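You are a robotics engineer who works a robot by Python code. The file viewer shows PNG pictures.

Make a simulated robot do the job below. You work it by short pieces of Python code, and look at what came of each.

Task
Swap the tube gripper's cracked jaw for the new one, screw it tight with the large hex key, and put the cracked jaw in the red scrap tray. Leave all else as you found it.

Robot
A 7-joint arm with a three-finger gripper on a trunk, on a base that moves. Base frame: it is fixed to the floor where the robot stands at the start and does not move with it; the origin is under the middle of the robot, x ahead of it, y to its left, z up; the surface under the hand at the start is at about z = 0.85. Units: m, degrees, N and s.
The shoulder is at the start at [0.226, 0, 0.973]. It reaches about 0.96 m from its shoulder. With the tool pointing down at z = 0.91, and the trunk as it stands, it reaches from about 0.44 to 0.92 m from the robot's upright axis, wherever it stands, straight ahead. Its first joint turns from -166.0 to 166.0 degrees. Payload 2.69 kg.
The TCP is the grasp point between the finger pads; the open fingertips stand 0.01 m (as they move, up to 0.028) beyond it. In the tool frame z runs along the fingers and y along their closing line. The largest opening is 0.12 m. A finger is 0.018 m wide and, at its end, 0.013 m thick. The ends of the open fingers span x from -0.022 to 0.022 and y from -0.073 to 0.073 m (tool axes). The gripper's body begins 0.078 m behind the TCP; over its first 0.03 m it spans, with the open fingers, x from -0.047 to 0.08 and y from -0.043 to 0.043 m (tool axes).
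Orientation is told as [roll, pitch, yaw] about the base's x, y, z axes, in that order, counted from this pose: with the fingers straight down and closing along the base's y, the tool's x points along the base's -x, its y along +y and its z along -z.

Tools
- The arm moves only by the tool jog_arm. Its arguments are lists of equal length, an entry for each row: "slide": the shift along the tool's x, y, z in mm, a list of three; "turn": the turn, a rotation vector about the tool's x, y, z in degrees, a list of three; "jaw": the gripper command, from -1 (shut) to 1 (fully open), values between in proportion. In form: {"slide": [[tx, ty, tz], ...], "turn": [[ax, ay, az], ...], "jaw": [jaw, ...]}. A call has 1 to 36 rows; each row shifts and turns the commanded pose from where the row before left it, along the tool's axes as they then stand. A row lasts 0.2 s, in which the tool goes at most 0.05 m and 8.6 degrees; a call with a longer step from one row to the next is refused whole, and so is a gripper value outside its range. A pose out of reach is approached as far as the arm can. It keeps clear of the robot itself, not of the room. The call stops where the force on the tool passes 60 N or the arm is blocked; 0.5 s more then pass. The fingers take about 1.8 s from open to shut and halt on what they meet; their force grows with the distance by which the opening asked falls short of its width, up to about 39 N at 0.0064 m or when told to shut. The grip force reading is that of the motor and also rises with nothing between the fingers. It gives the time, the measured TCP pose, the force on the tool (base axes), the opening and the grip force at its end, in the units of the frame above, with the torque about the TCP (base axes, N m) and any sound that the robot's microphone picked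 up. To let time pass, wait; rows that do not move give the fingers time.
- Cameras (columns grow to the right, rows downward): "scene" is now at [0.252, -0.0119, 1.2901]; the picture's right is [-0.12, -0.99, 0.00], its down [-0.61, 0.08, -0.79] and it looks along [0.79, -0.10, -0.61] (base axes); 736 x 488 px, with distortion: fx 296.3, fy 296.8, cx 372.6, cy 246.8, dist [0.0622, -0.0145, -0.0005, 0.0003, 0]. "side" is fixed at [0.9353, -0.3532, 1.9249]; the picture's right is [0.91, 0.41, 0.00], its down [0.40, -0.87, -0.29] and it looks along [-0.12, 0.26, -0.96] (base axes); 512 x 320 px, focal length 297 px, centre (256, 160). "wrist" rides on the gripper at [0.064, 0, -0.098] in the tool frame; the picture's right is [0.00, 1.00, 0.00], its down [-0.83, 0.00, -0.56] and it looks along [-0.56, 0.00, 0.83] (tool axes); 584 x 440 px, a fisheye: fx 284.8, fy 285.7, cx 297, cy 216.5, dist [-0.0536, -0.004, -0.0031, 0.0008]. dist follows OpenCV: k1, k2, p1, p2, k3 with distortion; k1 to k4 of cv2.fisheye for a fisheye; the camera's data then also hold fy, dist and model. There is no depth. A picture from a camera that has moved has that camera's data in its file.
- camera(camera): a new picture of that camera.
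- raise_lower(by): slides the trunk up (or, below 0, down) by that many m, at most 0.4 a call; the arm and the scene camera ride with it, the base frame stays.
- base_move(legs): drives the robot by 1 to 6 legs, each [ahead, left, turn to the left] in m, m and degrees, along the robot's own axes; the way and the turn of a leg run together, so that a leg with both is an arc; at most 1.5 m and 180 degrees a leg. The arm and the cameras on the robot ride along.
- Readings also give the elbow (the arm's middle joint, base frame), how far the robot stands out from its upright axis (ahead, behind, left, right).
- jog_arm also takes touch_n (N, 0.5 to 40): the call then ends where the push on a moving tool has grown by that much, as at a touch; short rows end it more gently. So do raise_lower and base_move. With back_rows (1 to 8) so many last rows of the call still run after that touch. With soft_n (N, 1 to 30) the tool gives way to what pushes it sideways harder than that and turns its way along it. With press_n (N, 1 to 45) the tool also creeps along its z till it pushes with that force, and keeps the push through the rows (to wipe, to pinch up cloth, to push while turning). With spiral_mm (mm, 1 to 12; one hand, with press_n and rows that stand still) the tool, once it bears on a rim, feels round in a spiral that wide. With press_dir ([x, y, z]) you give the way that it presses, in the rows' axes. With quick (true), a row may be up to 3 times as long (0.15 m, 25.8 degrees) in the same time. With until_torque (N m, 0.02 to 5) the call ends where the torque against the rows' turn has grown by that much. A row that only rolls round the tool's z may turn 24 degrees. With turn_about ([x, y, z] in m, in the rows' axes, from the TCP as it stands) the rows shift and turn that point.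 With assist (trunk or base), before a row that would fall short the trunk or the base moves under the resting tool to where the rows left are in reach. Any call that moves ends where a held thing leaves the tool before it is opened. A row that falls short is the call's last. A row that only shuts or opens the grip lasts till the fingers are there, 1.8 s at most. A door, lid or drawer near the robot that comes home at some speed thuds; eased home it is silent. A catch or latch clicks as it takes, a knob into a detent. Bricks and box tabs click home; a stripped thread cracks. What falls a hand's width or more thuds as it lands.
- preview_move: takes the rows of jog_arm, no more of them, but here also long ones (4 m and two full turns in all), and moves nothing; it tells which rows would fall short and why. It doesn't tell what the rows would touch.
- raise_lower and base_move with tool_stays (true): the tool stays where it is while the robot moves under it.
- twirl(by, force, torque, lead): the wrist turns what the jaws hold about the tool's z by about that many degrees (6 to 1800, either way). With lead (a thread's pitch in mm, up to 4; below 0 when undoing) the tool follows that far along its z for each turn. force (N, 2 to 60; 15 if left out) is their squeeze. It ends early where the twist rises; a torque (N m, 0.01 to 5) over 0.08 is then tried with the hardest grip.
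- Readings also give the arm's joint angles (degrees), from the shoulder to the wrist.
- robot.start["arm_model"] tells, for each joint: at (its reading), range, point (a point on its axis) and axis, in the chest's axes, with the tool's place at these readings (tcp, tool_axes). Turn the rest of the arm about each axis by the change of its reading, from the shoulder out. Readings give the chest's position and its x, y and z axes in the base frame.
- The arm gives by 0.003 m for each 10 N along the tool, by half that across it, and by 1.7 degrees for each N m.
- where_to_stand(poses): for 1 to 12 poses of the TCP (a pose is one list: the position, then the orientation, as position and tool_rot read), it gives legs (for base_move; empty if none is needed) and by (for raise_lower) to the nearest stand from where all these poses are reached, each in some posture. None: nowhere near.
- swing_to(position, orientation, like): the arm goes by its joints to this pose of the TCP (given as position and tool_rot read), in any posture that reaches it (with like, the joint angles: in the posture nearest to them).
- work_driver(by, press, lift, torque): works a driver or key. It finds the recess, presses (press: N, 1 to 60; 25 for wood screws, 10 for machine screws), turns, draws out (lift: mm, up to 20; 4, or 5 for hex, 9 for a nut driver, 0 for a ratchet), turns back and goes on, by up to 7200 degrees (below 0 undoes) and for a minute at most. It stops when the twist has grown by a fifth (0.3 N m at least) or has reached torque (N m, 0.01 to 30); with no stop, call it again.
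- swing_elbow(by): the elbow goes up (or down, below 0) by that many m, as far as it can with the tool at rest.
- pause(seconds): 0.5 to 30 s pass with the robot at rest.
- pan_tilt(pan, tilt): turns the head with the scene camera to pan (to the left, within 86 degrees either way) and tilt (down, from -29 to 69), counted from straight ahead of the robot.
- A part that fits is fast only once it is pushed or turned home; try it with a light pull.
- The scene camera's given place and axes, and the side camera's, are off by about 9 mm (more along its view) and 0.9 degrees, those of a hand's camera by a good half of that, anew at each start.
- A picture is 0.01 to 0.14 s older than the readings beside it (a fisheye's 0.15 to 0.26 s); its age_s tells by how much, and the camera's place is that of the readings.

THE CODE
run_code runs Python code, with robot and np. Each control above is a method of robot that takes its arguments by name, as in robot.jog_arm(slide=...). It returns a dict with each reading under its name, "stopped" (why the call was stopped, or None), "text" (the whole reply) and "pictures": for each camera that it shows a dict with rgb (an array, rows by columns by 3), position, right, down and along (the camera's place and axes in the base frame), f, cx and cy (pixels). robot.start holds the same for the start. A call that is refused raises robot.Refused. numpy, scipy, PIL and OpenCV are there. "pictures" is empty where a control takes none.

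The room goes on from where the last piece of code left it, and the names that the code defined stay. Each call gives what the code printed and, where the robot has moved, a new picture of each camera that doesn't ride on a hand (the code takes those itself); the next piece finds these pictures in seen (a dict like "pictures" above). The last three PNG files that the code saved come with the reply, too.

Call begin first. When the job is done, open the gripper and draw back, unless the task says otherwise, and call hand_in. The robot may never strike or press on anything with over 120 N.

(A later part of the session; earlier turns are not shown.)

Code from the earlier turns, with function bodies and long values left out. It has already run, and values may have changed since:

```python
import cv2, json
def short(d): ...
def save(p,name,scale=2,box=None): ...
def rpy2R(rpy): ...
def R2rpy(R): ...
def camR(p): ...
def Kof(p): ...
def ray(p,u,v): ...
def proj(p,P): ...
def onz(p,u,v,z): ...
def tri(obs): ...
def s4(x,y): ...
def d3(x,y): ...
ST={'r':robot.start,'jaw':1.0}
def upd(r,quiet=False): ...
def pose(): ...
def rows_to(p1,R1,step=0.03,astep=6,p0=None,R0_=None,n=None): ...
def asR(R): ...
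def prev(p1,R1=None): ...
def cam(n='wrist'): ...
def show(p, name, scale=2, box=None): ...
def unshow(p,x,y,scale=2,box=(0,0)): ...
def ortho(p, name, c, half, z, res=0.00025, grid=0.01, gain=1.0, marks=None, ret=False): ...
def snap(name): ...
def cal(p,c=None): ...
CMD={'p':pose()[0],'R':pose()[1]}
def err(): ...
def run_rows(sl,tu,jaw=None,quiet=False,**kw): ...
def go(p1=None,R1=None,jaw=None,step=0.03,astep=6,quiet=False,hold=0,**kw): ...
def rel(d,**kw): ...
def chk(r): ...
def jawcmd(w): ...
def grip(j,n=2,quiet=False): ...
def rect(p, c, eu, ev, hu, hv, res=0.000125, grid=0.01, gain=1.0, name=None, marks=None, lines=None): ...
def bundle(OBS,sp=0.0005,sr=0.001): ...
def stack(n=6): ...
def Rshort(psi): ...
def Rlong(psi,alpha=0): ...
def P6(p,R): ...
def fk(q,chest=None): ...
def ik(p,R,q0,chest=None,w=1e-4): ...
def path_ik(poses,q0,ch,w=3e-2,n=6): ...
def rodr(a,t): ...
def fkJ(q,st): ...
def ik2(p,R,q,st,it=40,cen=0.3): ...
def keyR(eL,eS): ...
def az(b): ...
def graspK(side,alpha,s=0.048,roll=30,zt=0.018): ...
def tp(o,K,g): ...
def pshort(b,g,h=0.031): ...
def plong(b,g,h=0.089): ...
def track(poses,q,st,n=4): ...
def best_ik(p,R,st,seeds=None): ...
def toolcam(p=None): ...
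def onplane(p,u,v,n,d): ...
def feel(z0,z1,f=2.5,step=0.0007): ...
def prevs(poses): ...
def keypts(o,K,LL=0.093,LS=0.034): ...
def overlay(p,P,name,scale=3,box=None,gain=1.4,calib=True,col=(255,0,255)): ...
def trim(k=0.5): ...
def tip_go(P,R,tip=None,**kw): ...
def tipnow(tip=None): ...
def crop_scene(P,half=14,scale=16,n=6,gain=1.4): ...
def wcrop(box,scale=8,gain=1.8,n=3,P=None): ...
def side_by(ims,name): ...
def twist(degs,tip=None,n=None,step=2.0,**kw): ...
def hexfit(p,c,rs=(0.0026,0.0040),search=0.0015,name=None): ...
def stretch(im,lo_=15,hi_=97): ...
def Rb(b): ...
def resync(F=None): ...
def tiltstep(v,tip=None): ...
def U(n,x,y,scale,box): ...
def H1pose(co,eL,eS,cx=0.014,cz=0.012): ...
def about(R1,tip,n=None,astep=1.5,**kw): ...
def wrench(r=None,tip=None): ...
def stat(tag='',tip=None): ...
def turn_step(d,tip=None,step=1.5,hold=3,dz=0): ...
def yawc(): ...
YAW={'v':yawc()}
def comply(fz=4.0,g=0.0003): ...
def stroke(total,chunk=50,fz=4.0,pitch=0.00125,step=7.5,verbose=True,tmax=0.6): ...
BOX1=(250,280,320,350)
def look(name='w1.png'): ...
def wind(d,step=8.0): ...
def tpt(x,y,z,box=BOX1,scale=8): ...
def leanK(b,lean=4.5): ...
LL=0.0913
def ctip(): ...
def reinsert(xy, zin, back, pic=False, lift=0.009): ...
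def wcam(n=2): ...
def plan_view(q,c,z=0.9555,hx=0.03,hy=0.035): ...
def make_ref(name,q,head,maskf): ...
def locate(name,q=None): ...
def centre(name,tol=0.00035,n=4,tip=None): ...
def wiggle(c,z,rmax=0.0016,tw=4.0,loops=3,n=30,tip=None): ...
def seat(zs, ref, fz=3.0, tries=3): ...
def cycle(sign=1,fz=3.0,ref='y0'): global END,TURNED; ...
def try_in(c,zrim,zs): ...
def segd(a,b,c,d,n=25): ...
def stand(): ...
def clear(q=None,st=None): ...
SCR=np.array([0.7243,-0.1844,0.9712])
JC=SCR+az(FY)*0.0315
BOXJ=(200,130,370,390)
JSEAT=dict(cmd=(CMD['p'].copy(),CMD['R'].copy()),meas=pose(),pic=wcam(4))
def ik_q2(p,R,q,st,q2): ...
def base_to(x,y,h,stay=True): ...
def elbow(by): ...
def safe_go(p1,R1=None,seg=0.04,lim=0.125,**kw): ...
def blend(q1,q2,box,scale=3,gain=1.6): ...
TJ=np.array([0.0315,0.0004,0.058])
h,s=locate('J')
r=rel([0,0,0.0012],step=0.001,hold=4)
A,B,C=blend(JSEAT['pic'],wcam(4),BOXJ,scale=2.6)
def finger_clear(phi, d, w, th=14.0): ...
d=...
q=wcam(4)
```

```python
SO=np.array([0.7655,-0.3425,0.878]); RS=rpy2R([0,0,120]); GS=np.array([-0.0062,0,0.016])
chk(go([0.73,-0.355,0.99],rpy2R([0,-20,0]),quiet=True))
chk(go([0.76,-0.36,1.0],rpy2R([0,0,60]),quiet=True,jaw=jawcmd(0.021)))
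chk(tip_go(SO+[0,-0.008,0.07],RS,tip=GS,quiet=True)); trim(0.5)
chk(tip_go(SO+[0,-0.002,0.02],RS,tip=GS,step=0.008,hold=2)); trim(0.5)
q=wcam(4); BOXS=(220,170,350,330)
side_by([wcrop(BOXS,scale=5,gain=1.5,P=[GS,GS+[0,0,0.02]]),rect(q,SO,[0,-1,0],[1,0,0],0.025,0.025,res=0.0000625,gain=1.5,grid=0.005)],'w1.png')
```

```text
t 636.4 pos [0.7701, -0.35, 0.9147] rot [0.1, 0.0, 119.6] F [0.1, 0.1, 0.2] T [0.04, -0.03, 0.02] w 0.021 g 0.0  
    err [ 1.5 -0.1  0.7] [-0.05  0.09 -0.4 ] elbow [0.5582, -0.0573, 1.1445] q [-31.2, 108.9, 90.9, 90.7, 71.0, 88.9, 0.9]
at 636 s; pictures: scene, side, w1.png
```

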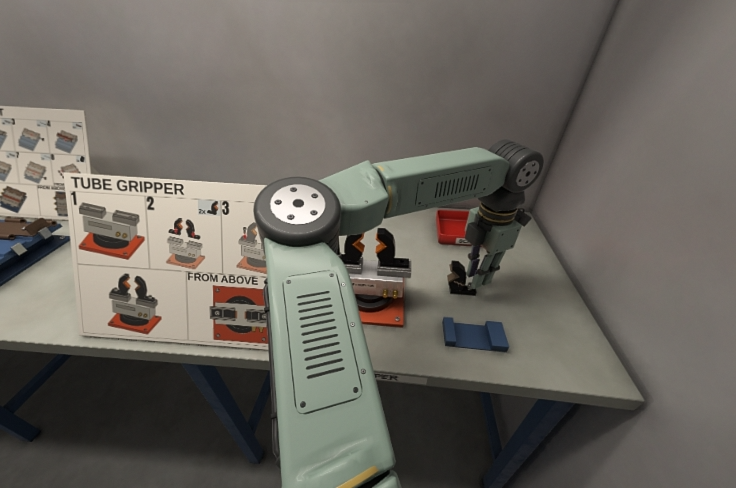

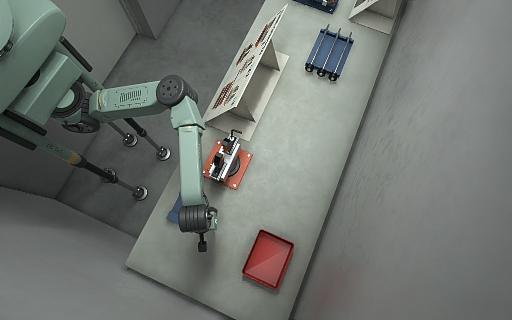

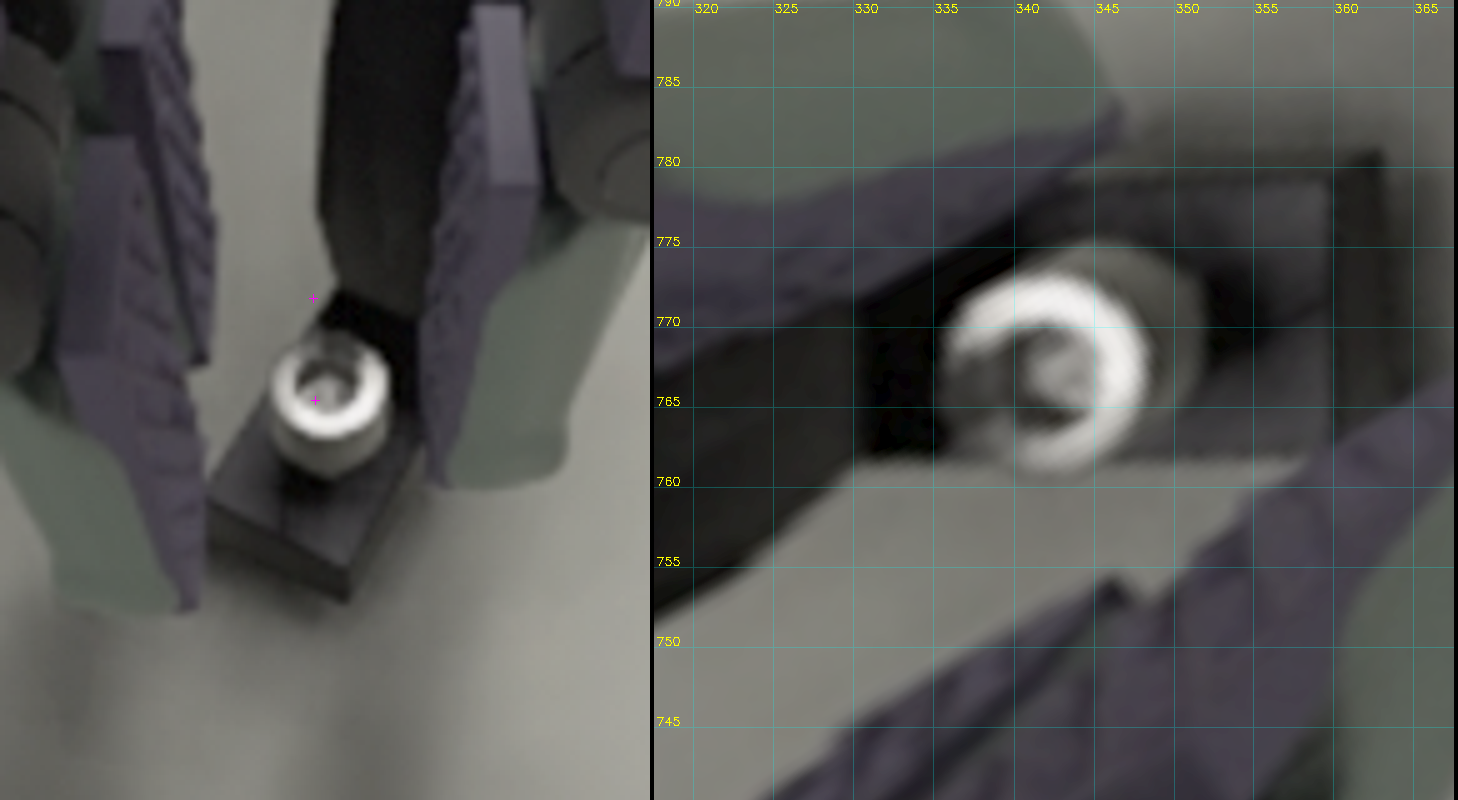

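```python
GS=np.array([-0.0062,-0.0003,0.016])
d=np.array([0.7670,-0.3418,0.878])-tipnow(GS); print(d*1000)
rel([d[0],d[1],-0.004],quiet=True)
r=rel([0,0,d[2]+0.004],step=0.002,touch_n=2.5); upd(robot.pause(seconds=0.5),True)
q=wcam(4); print(tipnow(GS))
side_by([wcrop(BOXS,scale=5,gain=1.5,P=[GS]),rect(q,SO,[0,-1,0],[1,0,0],0.025,0.025,res=0.0000625,gain=1.5,grid=0.005,marks=[tipnow(GS)])],'w1.png')
```

```text
[ -0.2741   2.6747 -20.6995]
t 639.1 pos [0.7689, -0.3462, 0.893] rot [0.1, 0.0, 119.6] F [-1.0, -0.9, -0.3] T [-0.01, -0.07, 0.0] w 0.021 g 0.0  
    err [-0.2  1.1 -0.7] [-0.04  0.07 -0.3 ] elbow [0.5607, -0.0509, 1.1387] q [-31.7, 107.5, 92.3, 92.1, 72.5, 87.2, 0.4]
[ 0.766  -0.3408  0.8771]
at 640 s; pictures: scene, side, w1.png
```

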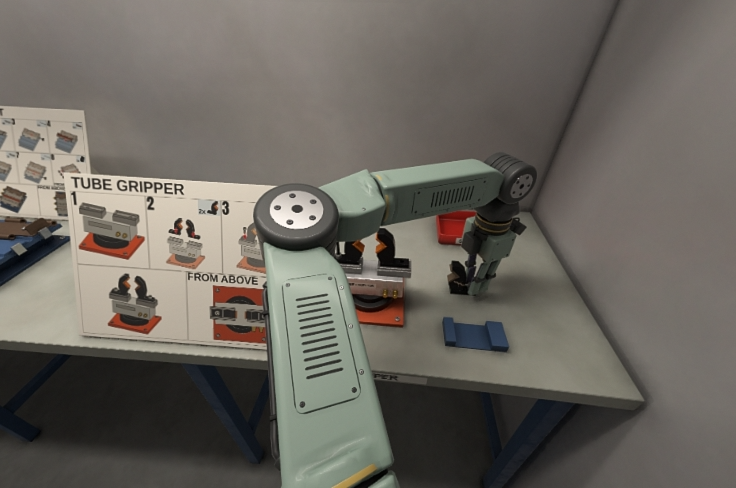

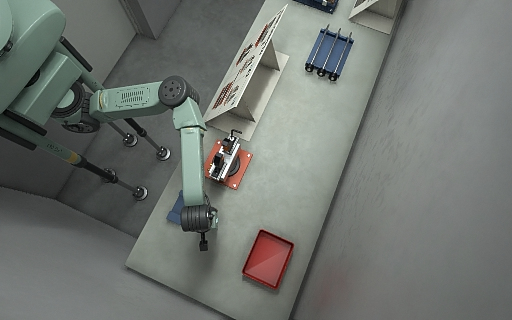

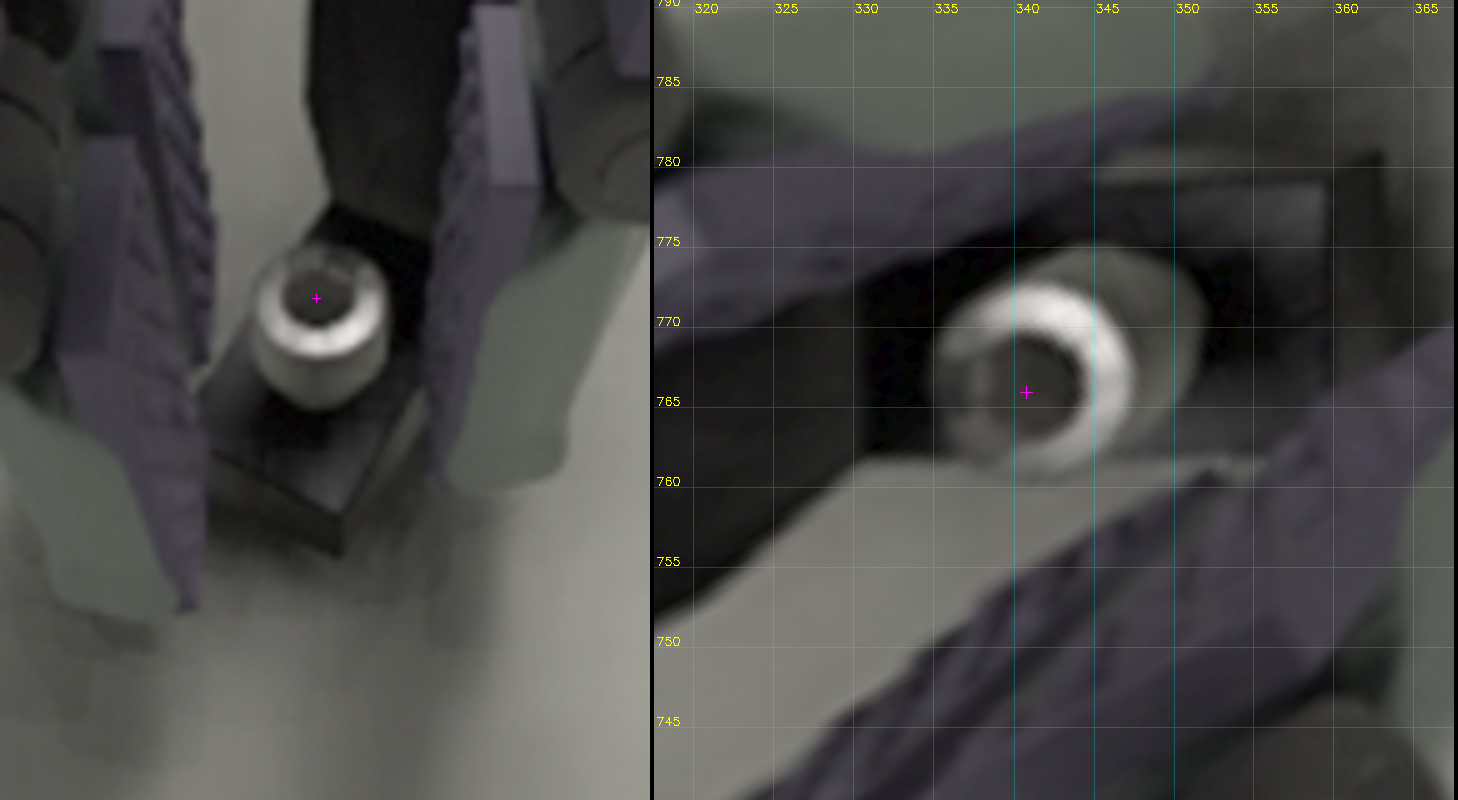

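```python
grip(jawcmd(0.0155),2); grip(jawcmd(0.0095),4); print(ST['r'].get('mean force'))
a=wcrop(BOXS,scale=4,gain=1.5,P=[GS])
r=rel([0,0,0.018],step=0.001,touch_n=2.5,hold=2)
b=wcrop(BOXS,scale=4,gain=1.5,P=[GS,GS+[0,0,0.028]])
side_by([a,b,crop_scene(SO,half=18,scale=10)],'w1.png')
```

```text
t 640.3 pos [0.7689, -0.3463, 0.8932] rot [0.1, 0.0, 119.8] F [-0.2, -0.4, 0.9] T [0.0, 0.02, 0.03] w 0.0162 g 0.2  
t 641.7 pos [0.7689, -0.3463, 0.8932] rot [0.1, 0.0, 119.8] F [-0.7, -0.4, -0.2] T [-0.01, -0.03, 0.04] w 0.0134 g 16.4  
[-0.06, 0.25, 0.23]
t 646.1 pos [0.7679, -0.3473, 0.9106] rot [0.1, 0.0, 119.8] F [-0.1, -0.2, -0.2] T [-0.02, 0.01, -0.03] w 0.0134 g 16.4  
    err [-1.2 -0.  -1.1] [-0.04  0.07 -0.1 ] elbow [0.5593, -0.0519, 1.1442] q [-31.7, 108.7, 91.1, 91.3, 71.3, 88.5, 0.6]
at 646 s; pictures: scene, side, w1.png
```

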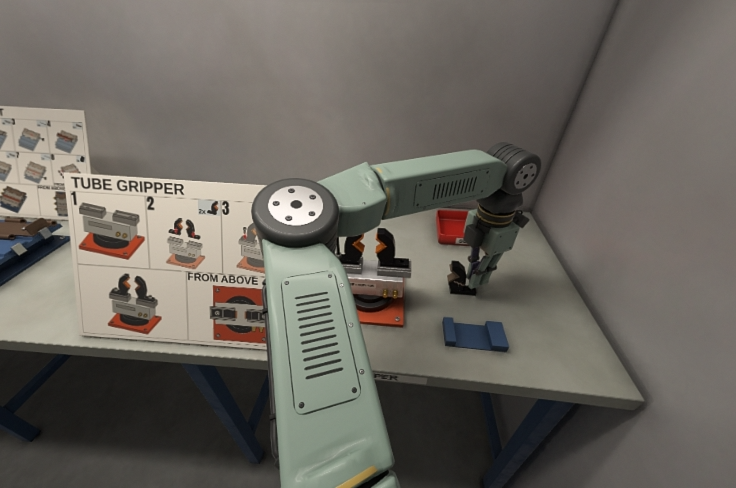

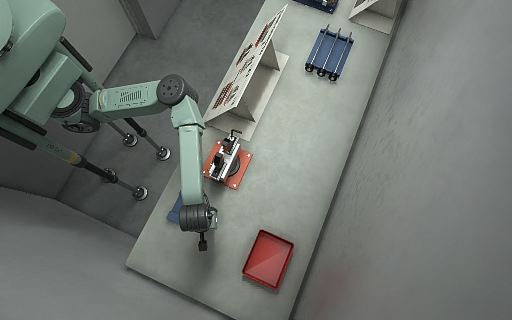

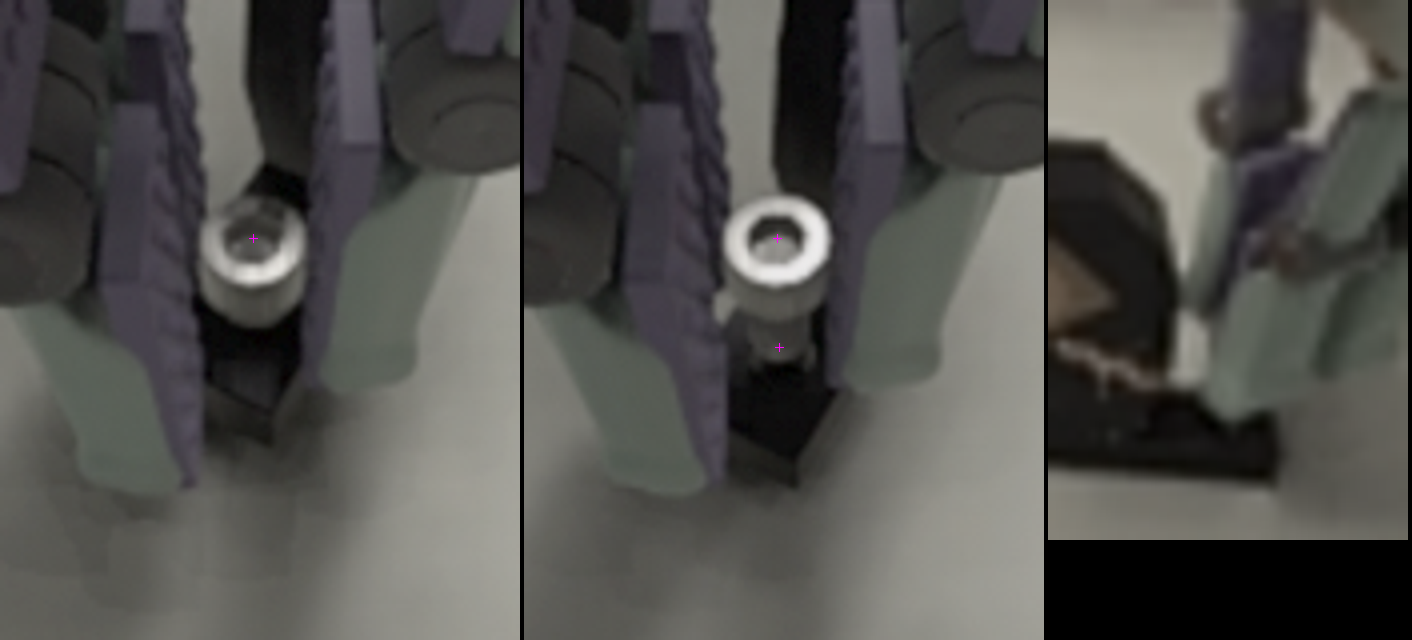

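```python
chk(rel([0.004,-0.02,0.02],step=0.005,quiet=True))
chk(rel([0,0,0.085],step=0.015,quiet=True,hold=2)); 
a=wcrop((255,205,315,275),scale=9,gain=1.2,P=[GS,GS+[0,0,0.028]],n=5)
HOLE=np.array([0.7241,-0.1845,0.9633])
ST_=GS+[0,0,0.028]
chk(tip_go(HOLE+[0.005,-0.03,0.025],RS,tip=ST_,step=0.015,quiet=True)); trim(0.5)
chk(tip_go(HOLE+[0.0,-0.001,0.016],RS,tip=ST_,step=0.005,hold=2)); trim(0.5)
q=wcam(5)
side_by([a,wcrop(BOXS,scale=4,gain=1.8,P=[ST_]),rect(q,HOLE,[0,-1,0],[1,0,0],0.02,0.02,res=0.0000625,gain=2.0,grid=0.005,marks=[tipnow(ST_)])],'w1.png')
```

```text
t 653.9 pos [0.7263, -0.1905, 1.0222] rot [0.1, 0.0, 119.9] F [0.4, -0.9, -0.5] T [-0.01, 0.03, 0.02] w 0.0134 g 16.7  
    err [-0.6  0.5 -1.1] [-0.05  0.09 -0.1 ] elbow [0.464, 0.0454, 1.1846] q [-55.3, 114.1, 76.5, 96.9, 64.0, 99.3, 13.1]
at 654 s; pictures: scene, side, w1.png
```

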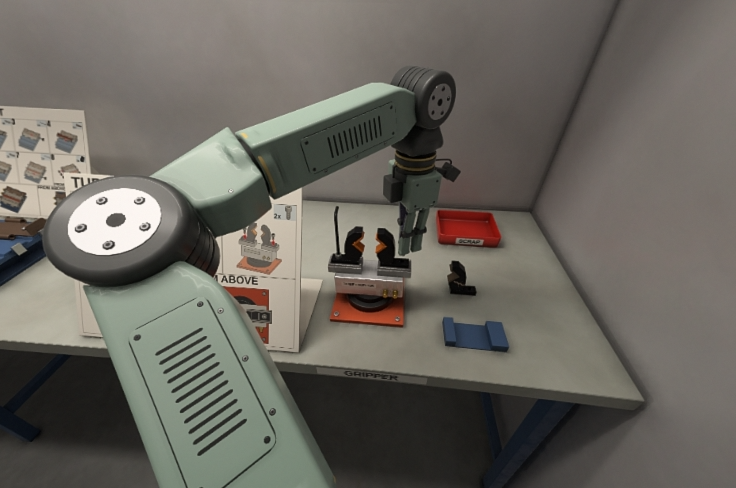

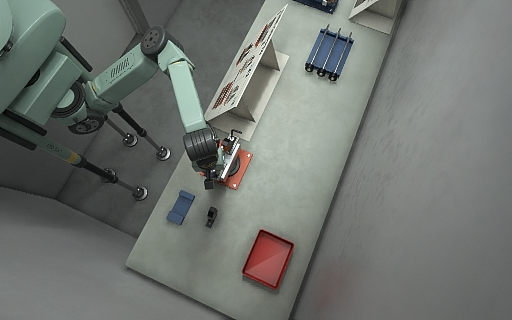

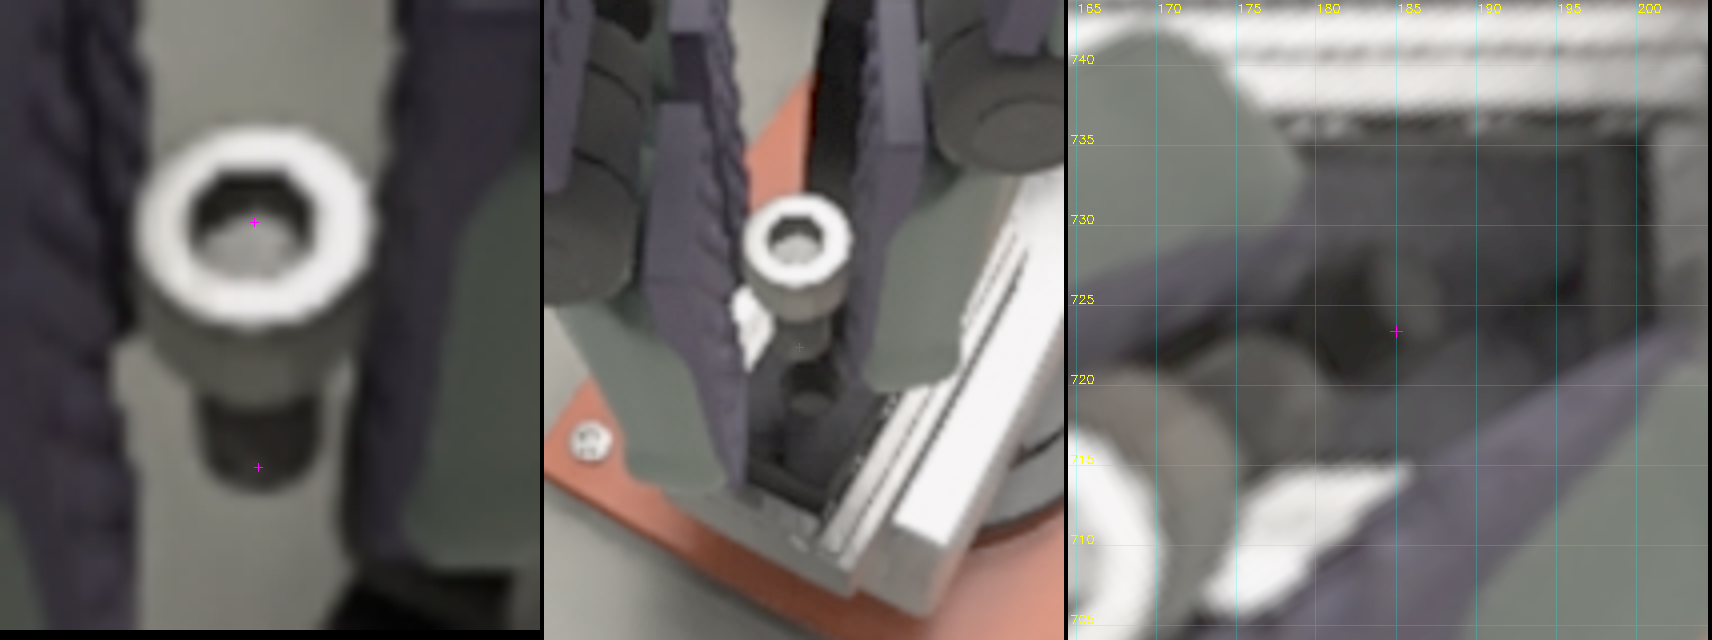

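```python
rel([0.0017,0.0006,-0.008],step=0.003,quiet=True,hold=2)
a=wcrop(BOXS,scale=4,gain=1.8,P=[ST_]); print(tipnow(ST_))
r=rel([0,0,-0.026],step=0.0008,touch_n=2.5); upd(robot.pause(seconds=0.5),True); print(tipnow(ST_),ST['r'].get('mean force'))
side_by([a,wcrop(BOXS,scale=4,gain=1.8,P=[GS]),crop_scene(HOLE+[0,0,0.005],half=18,scale=10)],'w1.png')
```

```text
[ 0.7243 -0.1857  0.9693]
t 661.2 pos [0.7283, -0.1916, 0.993] rot [0.1, 0.0, 119.9] F [0.5, 0.5, 0.3] T [0.04, -0.01, 0.0] w 0.0134 g 16.6 STOP: stopped in row 29: the force on the tool changed by as much as was asked; the commanded pose now lies on the row's line, as far along as the tool got
    err [0. 0. 0.] [0. 0. 0.] elbow [0.4671, 0.048, 1.1699] q [-55.6, 112.1, 78.6, 99.3, 66.1, 96.9, 12.4]
[ 0.7254 -0.1861  0.949 ] [0.42, 0.48, 0.27]
at 662 s; pictures: scene, side, w1.png
```

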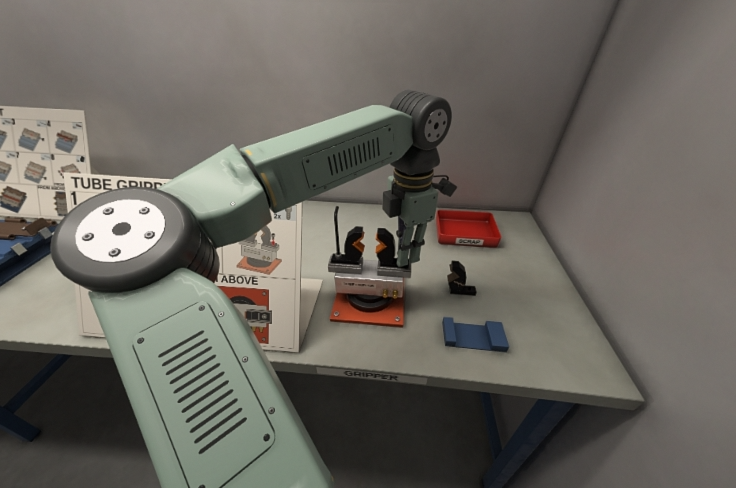

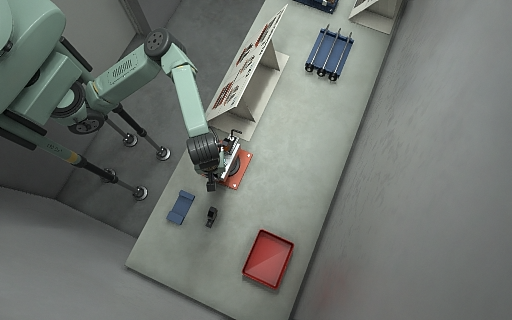

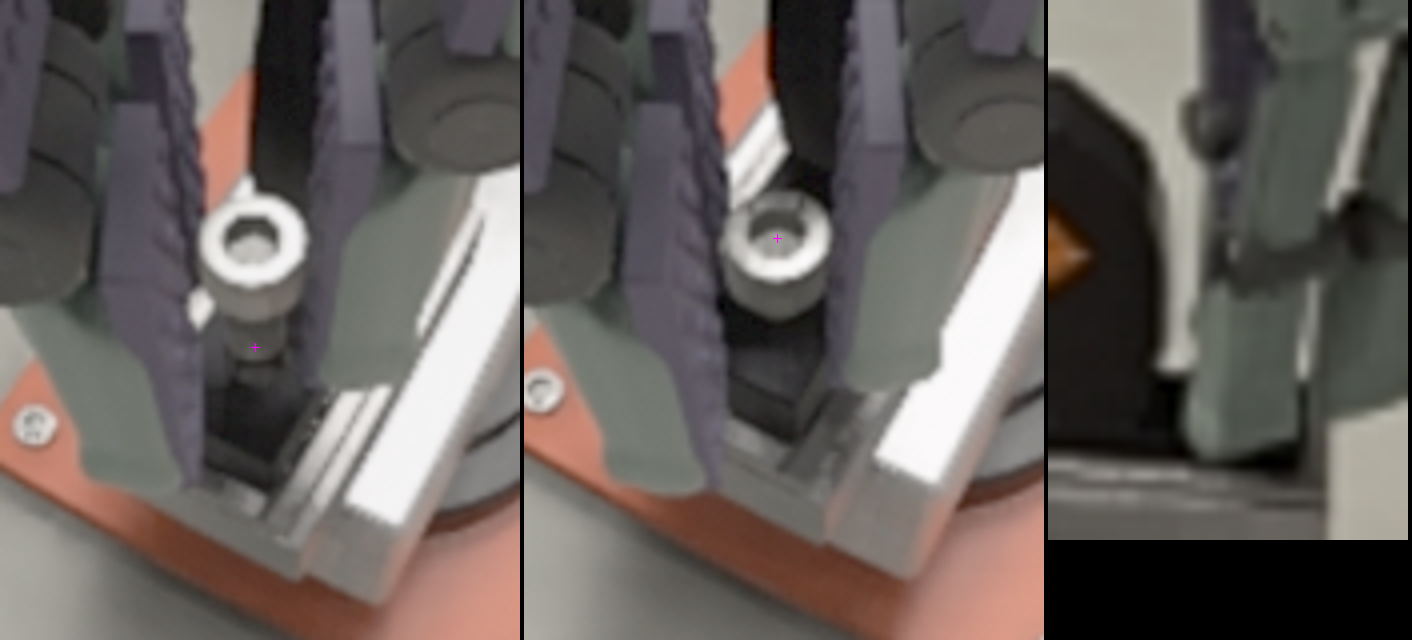

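```python
grip(jawcmd(0.020),3)
a=wcrop(BOXS,scale=4,gain=1.5,P=[GS])
chk(rel([0,0,0.02],step=0.004,quiet=True,hold=2)); q=wcam(5)
HEADZ=0.9765
b=rect(q,[0.7243,-0.1845,HEADZ],[0,-1,0],[1,0,0],0.014,0.014,res=0.00005,gain=1.0,grid=0.005)
chk(rel([0,-0.004,0.085],step=0.012,quiet=True))
side_by([a,b,crop_scene(HOLE+[0,0,0.005],half=18,scale=10)],'w1.png')
```

```text
t 662.8 pos [0.7283, -0.1916, 0.993] rot [0.1, 0.0, 119.9] F [0.2, -0.2, 0.1] T [0.0, -0.01, 0.01] w 0.0199 g 0.0
at 666 s; pictures: scene, side, w1.png
```

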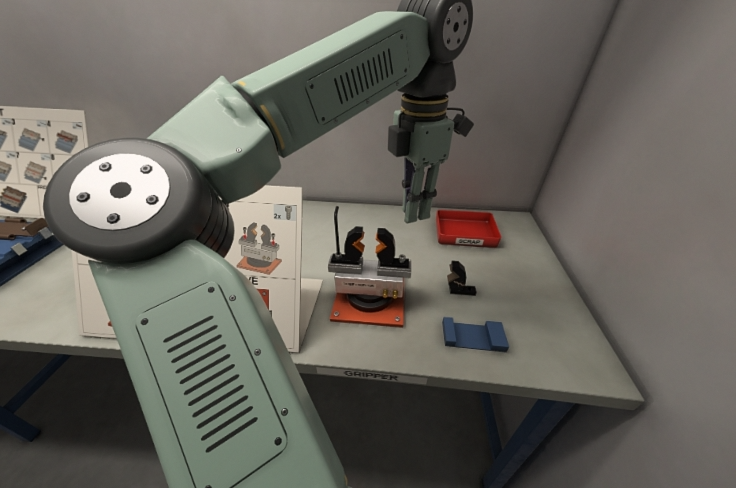

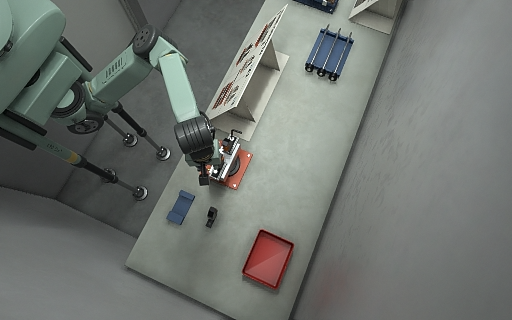

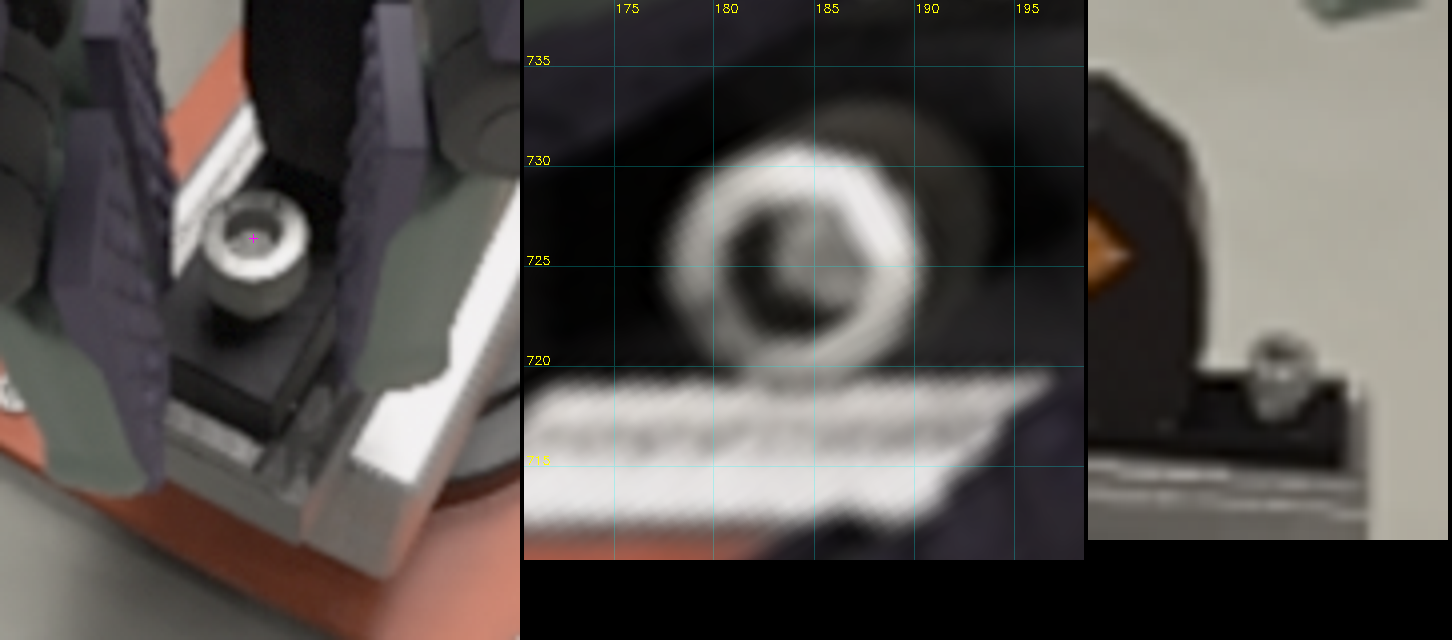

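```python
eL,eS=leanK(6,4.5); Pt=np.array([0.7219,-0.0570,0.9653])
ph,Rh=H1pose(Pt-LL*eL,eL,eS,cx=0.0068,cz=0.012)
chk(go([0.735,-0.17,1.115],rpy2R([0,0,10]),jaw=jawcmd(0.024),quiet=True,step=0.02))
chk(go(ph-0.045*eL,Rh,step=0.015)); trim(0.6)
a=wcrop((220,130,350,380),scale=3,P=[[0.0068,0,0.057],[-0.0272,0,0.057],[0.0068,0,0.144]],gain=1.4)
r=go(ph,Rh,step=0.004,hold=2)
b=wcrop((220,130,350,380),scale=4,P=[[0.0068,0,0.012],[-0.0272,0,0.012],[0.0068,0,0.099]],gain=1.4)
side_by([a,b],'w1.png')
```

```text
t 672.7 pos [0.7388, -0.0539, 1.1139] rot [-0.1, 4.5, 6.4] F [0.1, 0.1, 0.6] T [0.01, -0.01, 0.01] w 0.0241 g 0.1  
    err [-1.4  1.2  1.3] [-0.1  -0.01  0.41] elbow [0.4413, 0.0519, 1.2027] q [-58.9, 117.2, 73.9, 73.6, 64.0, 115.4, 149.2]
t 675.5 pos [0.7357, -0.055, 1.0667] rot [0.0, 4.6, 6.3] F [-0.5, -0.5, -0.5] T [0.02, -0.05, -0.04] w 0.0241 g 0.1  
    err [-1.   0.4 -1. ] [-0.01  0.1   0.3 ] elbow [0.4351, 0.0687, 1.1808] q [-61.5, 113.4, 74.8, 81.0, 65.5, 111.2, 146.4]
at 676 s; pictures: scene, side, w1.png
```

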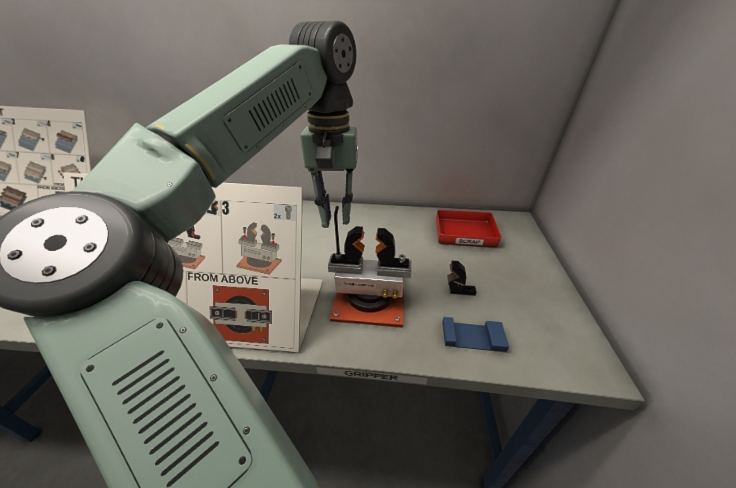

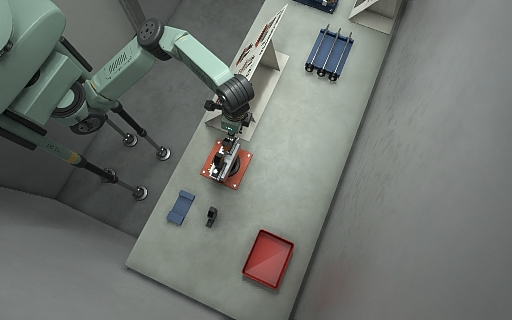

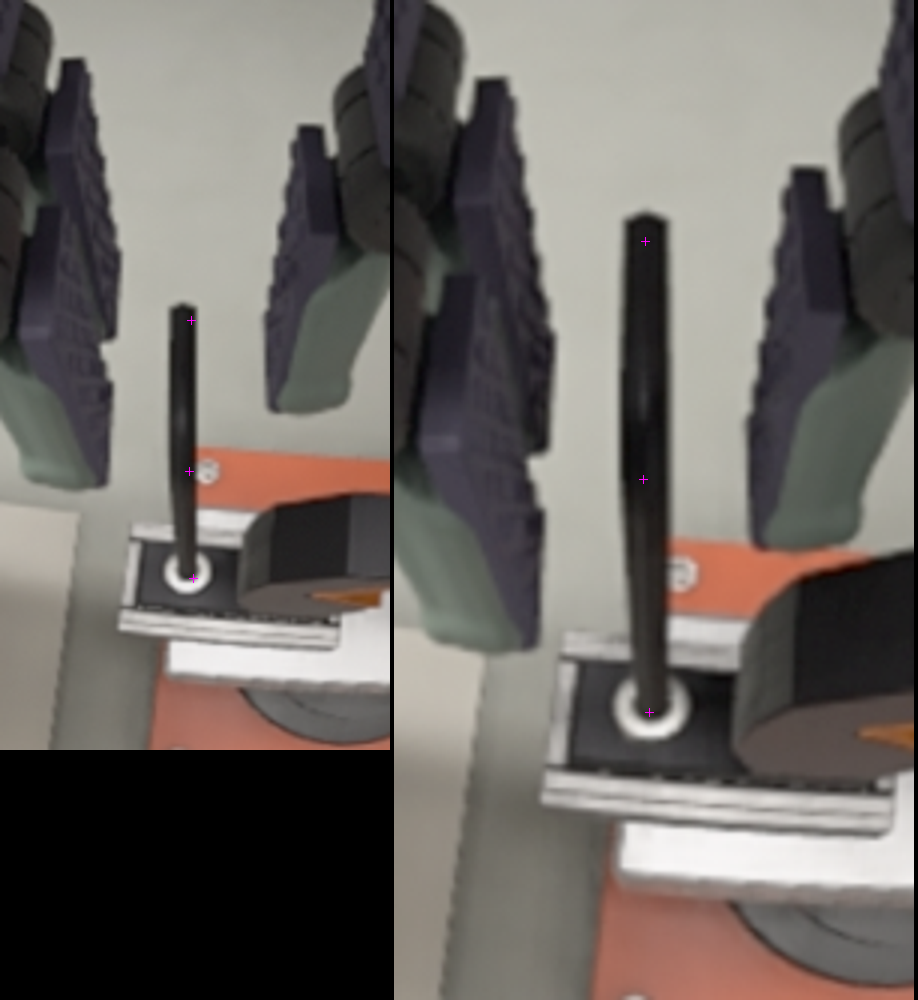

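```python
rel(CMD['R']@np.array([-0.0016,0,0]),quiet=True,hold=2)
grip(jawcmd(0.010),2); grip(-1,4)
TIP1=np.array([0.0072,-0.0002,0.1035])
about(rpy2R([0,0,6.3]),TIP1); stat()
rel(comply(fz=0),hold=4,quiet=True); stat()
a=wcrop(BOX1,scale=8,P=[TIP1-[0,0,0.0044]],gain=1.3)
r=rel([0,0,0.012],step=0.001,touch_n=4,hold=2); stat()
chk(rel([0.045,-0.003,0.02],step=0.008,quiet=True,hold=2))
b=wcrop(BOX1,scale=8,P=[TIP1],gain=1.3)
side_by([a,b,wcrop((220,130,350,380),scale=3,P=[TIP1],gain=1.4)],'w1.png')
```

```text
t 677.2 pos [0.7371, -0.0546, 1.0669] rot [-0.1, 4.5, 6.3] F [0.0, 0.1, -0.2] T [0.02, 0.01, 0.0] w 0.0101 g 0.0  
t 678.6 pos [0.737, -0.0547, 1.0669] rot [-0.1, 4.5, 6.4] F [-0.3, -0.7, 0.6] T [-0.05, -0.01, 0.01] w 0.0059 g 38.8  
t 679.9 pos [0.7294, -0.0561, 1.0672] rot [-0.3, 0.1, 6.5] F [-0.2, -0.8, 0.4] T [-0.05, 0.07, 0.0] w 0.0059 g 38.2  
 yaw [-0.3, 0.1, 6.5] tip [ 0.7222 -0.0577  0.9637] F [-1.1 -0.2 -0.2] Ttip [-0.03 -0.04  0.  ] w 0.0059 q7 144.7 
 yaw [-0.3, 0.1, 6.5] tip [ 0.7222 -0.0577  0.9636] F [-0.5 -0.4 -0.3] Ttip [-0.    0.   -0.04] w 0.0059 q7 144.7 
t 684.2 pos [0.7308, -0.0559, 1.078] rot [-0.2, 0.0, 6.5] F [0.7, 0.0, 0.1] T [0.0, -0.01, -0.01] w 0.0059 g 37.6  
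    err [ 0.9  0.2 -2.5] [-0.2  -0.02  0.2 ] elbow [0.4196, 0.0774, 1.1865] q [-64.7, 114.0, 71.8, 85.0, 66.2, 108.6, 145.1]
 yaw [-0.2, 0.0, 6.5] tip [ 0.7237 -0.0573  0.9745] F [-0.1  0.3  0.2] Ttip [-0.03 -0.02 -0.01] w 0.0059 q7 145.1
at 686 s; pictures: scene, side, w1.png
```

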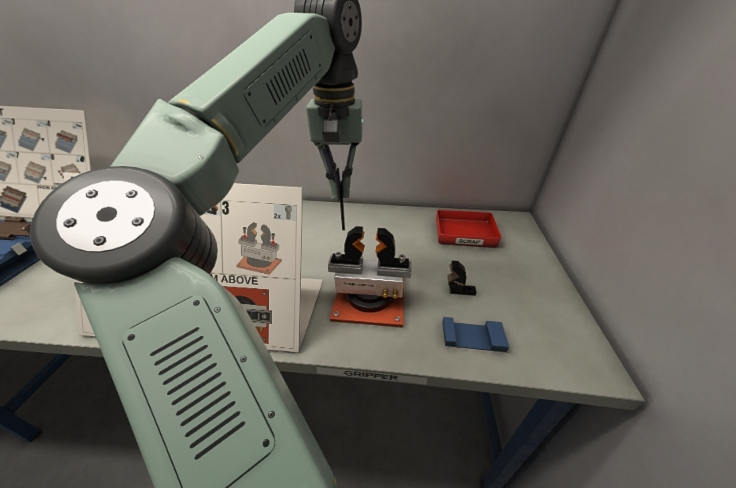

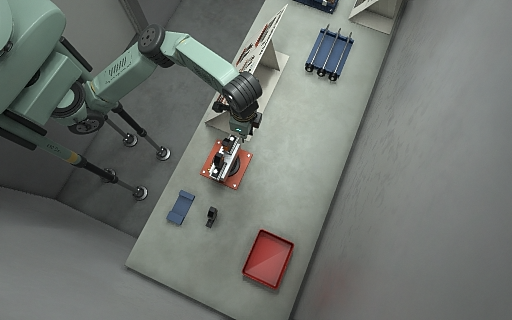

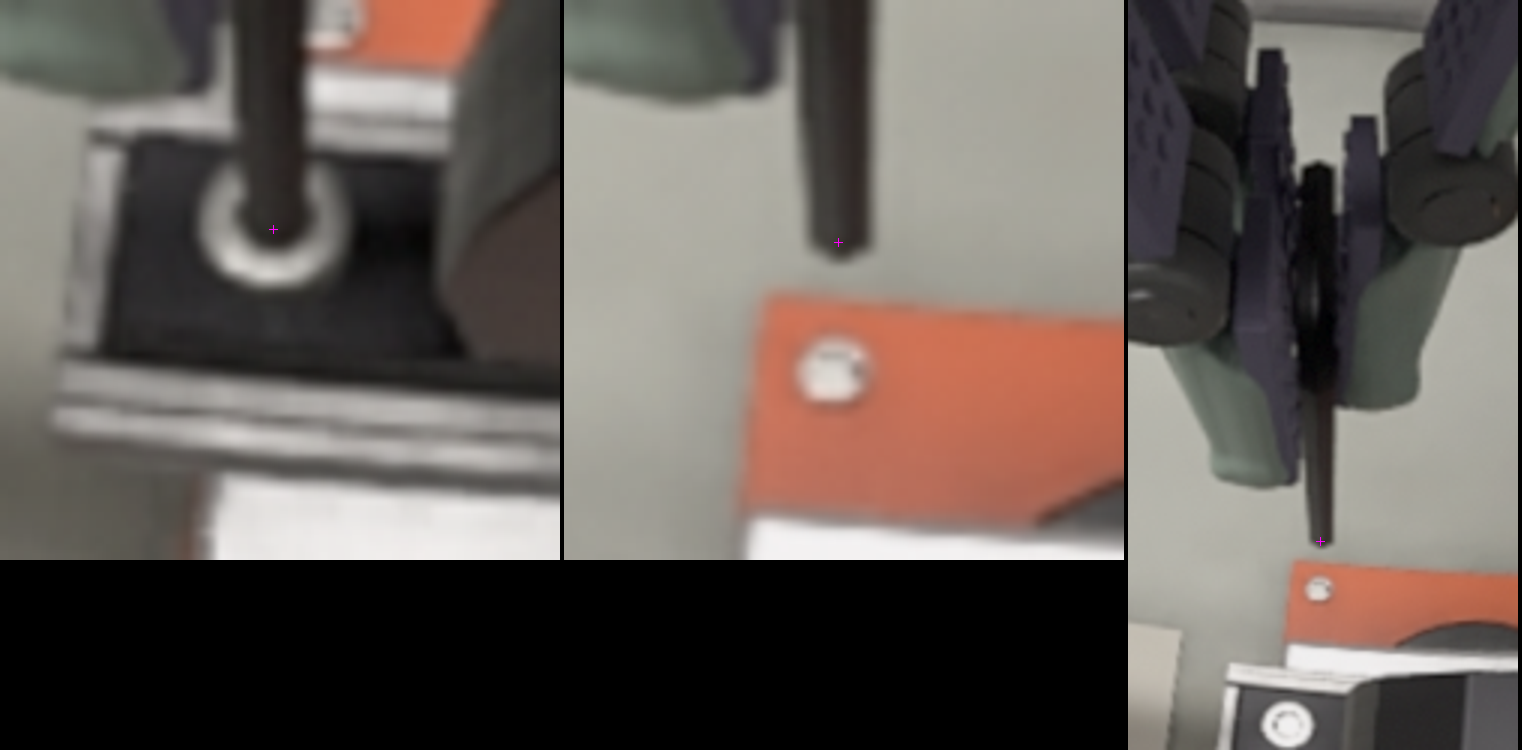

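```python
TIP1=np.array([0.0064,-0.0004,0.1026])
chk(tip_go([0.778,-0.21,0.998],rpy2R([0,0,10]),tip=TIP1,step=0.02,quiet=True)); YAW['v']=10
chk(tip_go([0.745,-0.205,0.992],rpy2R([0,0,10]),tip=TIP1,step=0.01,quiet=True))
wind(258); upd(robot.pause(seconds=0.5),True); trim(0.7)
chk(tip_go([0.7243,-0.201,0.982],rpy2R([0,0,268]),tip=TIP1,step=0.005,hold=2)); trim(0.5)
q=wcam(6); QR=q
side_by([wcrop((230,270,340,370),scale=6,P=[TIP1],gain=1.3),rect(q,[0.7243,-0.1845,0.9765],[0,-1,0],[1,0,0],0.014,0.014,res=0.00005,gain=1.0,grid=0.005),cv2.resize((plan_view(q,[0.7243,-0.1845])*16).astype(np.uint8),None,fx=2,fy=2)[...,None].repeat(3,2)],'w1.png')
```

```text
t 698.5 pos [0.7234, -0.2063, 1.0841] rot [0.0, 0.0, -92.0] F [-0.4, -0.2, 0.3] T [-0.01, 0.01, -0.02] w 0.0059 g 38.2  
    err [-1.1  1.1 -0.5] [ 0.  0. -0.] elbow [0.462, 0.0219, 1.2187] q [-52.7, 120.3, 74.3, 90.3, 58.7, 103.4, -134.0]
at 699 s; pictures: scene, side, w1.png
```

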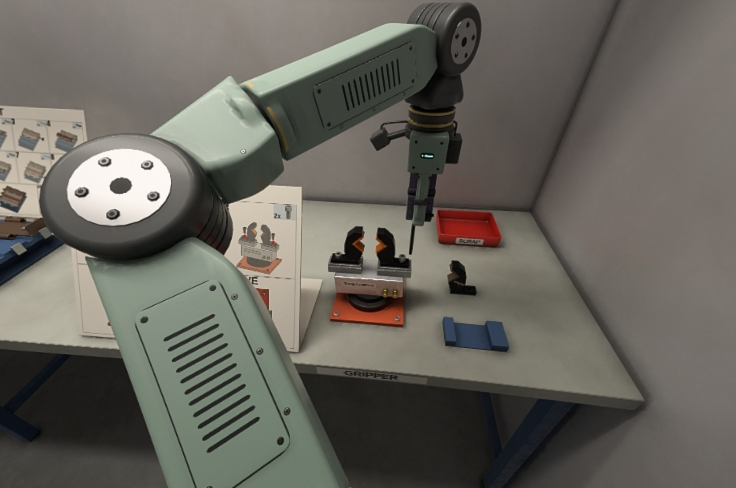

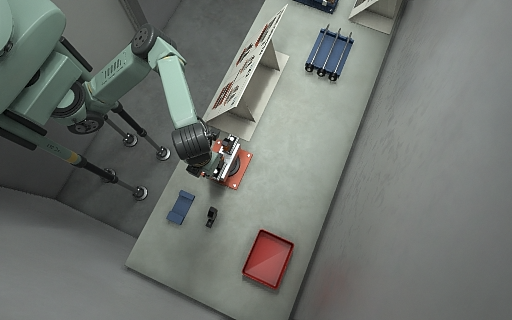

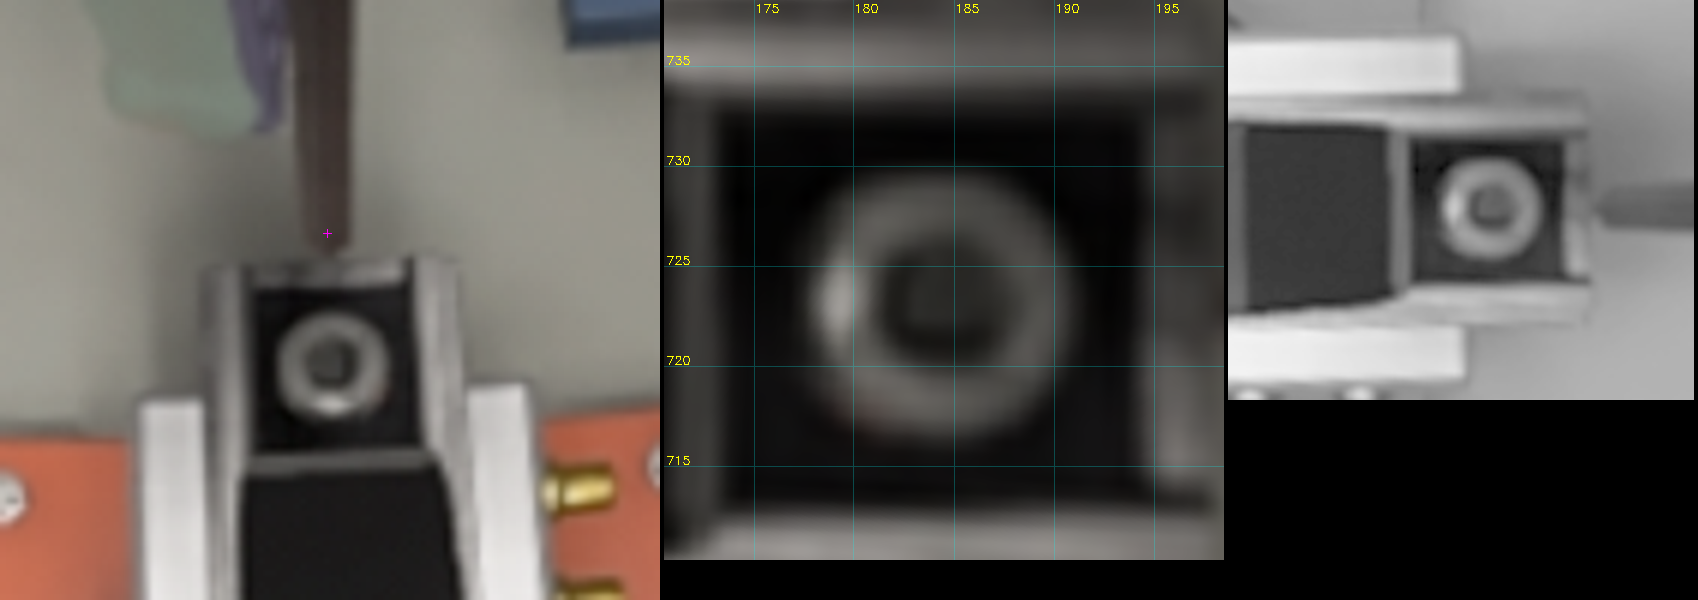

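```python
make_ref('R',QR,[0.7231,-0.1845,0.9765],lambda X,Y:(np.abs(X)>0.0078)&(np.abs(X)<0.02)&(Y>-0.027)&(Y<-0.004))
chk(tip_go([0.7238,-0.1848,0.981],rpy2R([0,0,268]),tip=TIP1,step=0.005,quiet=True))
chk(rel([0,0,-0.003],step=0.0015,quiet=True,hold=2))
centre('R')
a=wcrop(BOX1,scale=8,P=[TIP1],gain=1.5)
ok=seat(0.9705,'R')
side_by([a,wcrop(BOX1,scale=8,P=[TIP1-[0,0,0.0044]],gain=1.5),crop_scene(SCR+[0,0,0.01],half=18,scale=10)],'w1.png')
```

```text
centred [-0.53  0.24  0.  ] after 4 score 0.9
   centred [-0.47  0.11  0.  ] after 4 score 0.89
in yaw [0.2, 0.2, -92.0] tip [ 0.7248 -0.1852  0.9728] F [ 0.7 -0.1  9. ] Ttip [ 0.11 -0.02  0.05] w 0.0059 q7 -132.9 
   centred [ 0.32 -0.21  0.  ] after 4 score 0.87
   wiggled [-0.2  0.1  2.5] -> [ 0.3 -0.5  2.9]
   centred [ 0.12 -0.05  0.  ] after 2 score 0.8
   wiggled [ 0.4 -0.   4.4] -> [-0.9  0.6  2.4]
not in yaw [0.0, 0.1, -91.8] tip [ 0.7246 -0.1857  0.9786] F [ 0.2 -0.2  0.1] Ttip [0.03 0.05 0.04] w 0.0059 q7 -134.6
at 741 s; pictures: scene, side, w1.png
```

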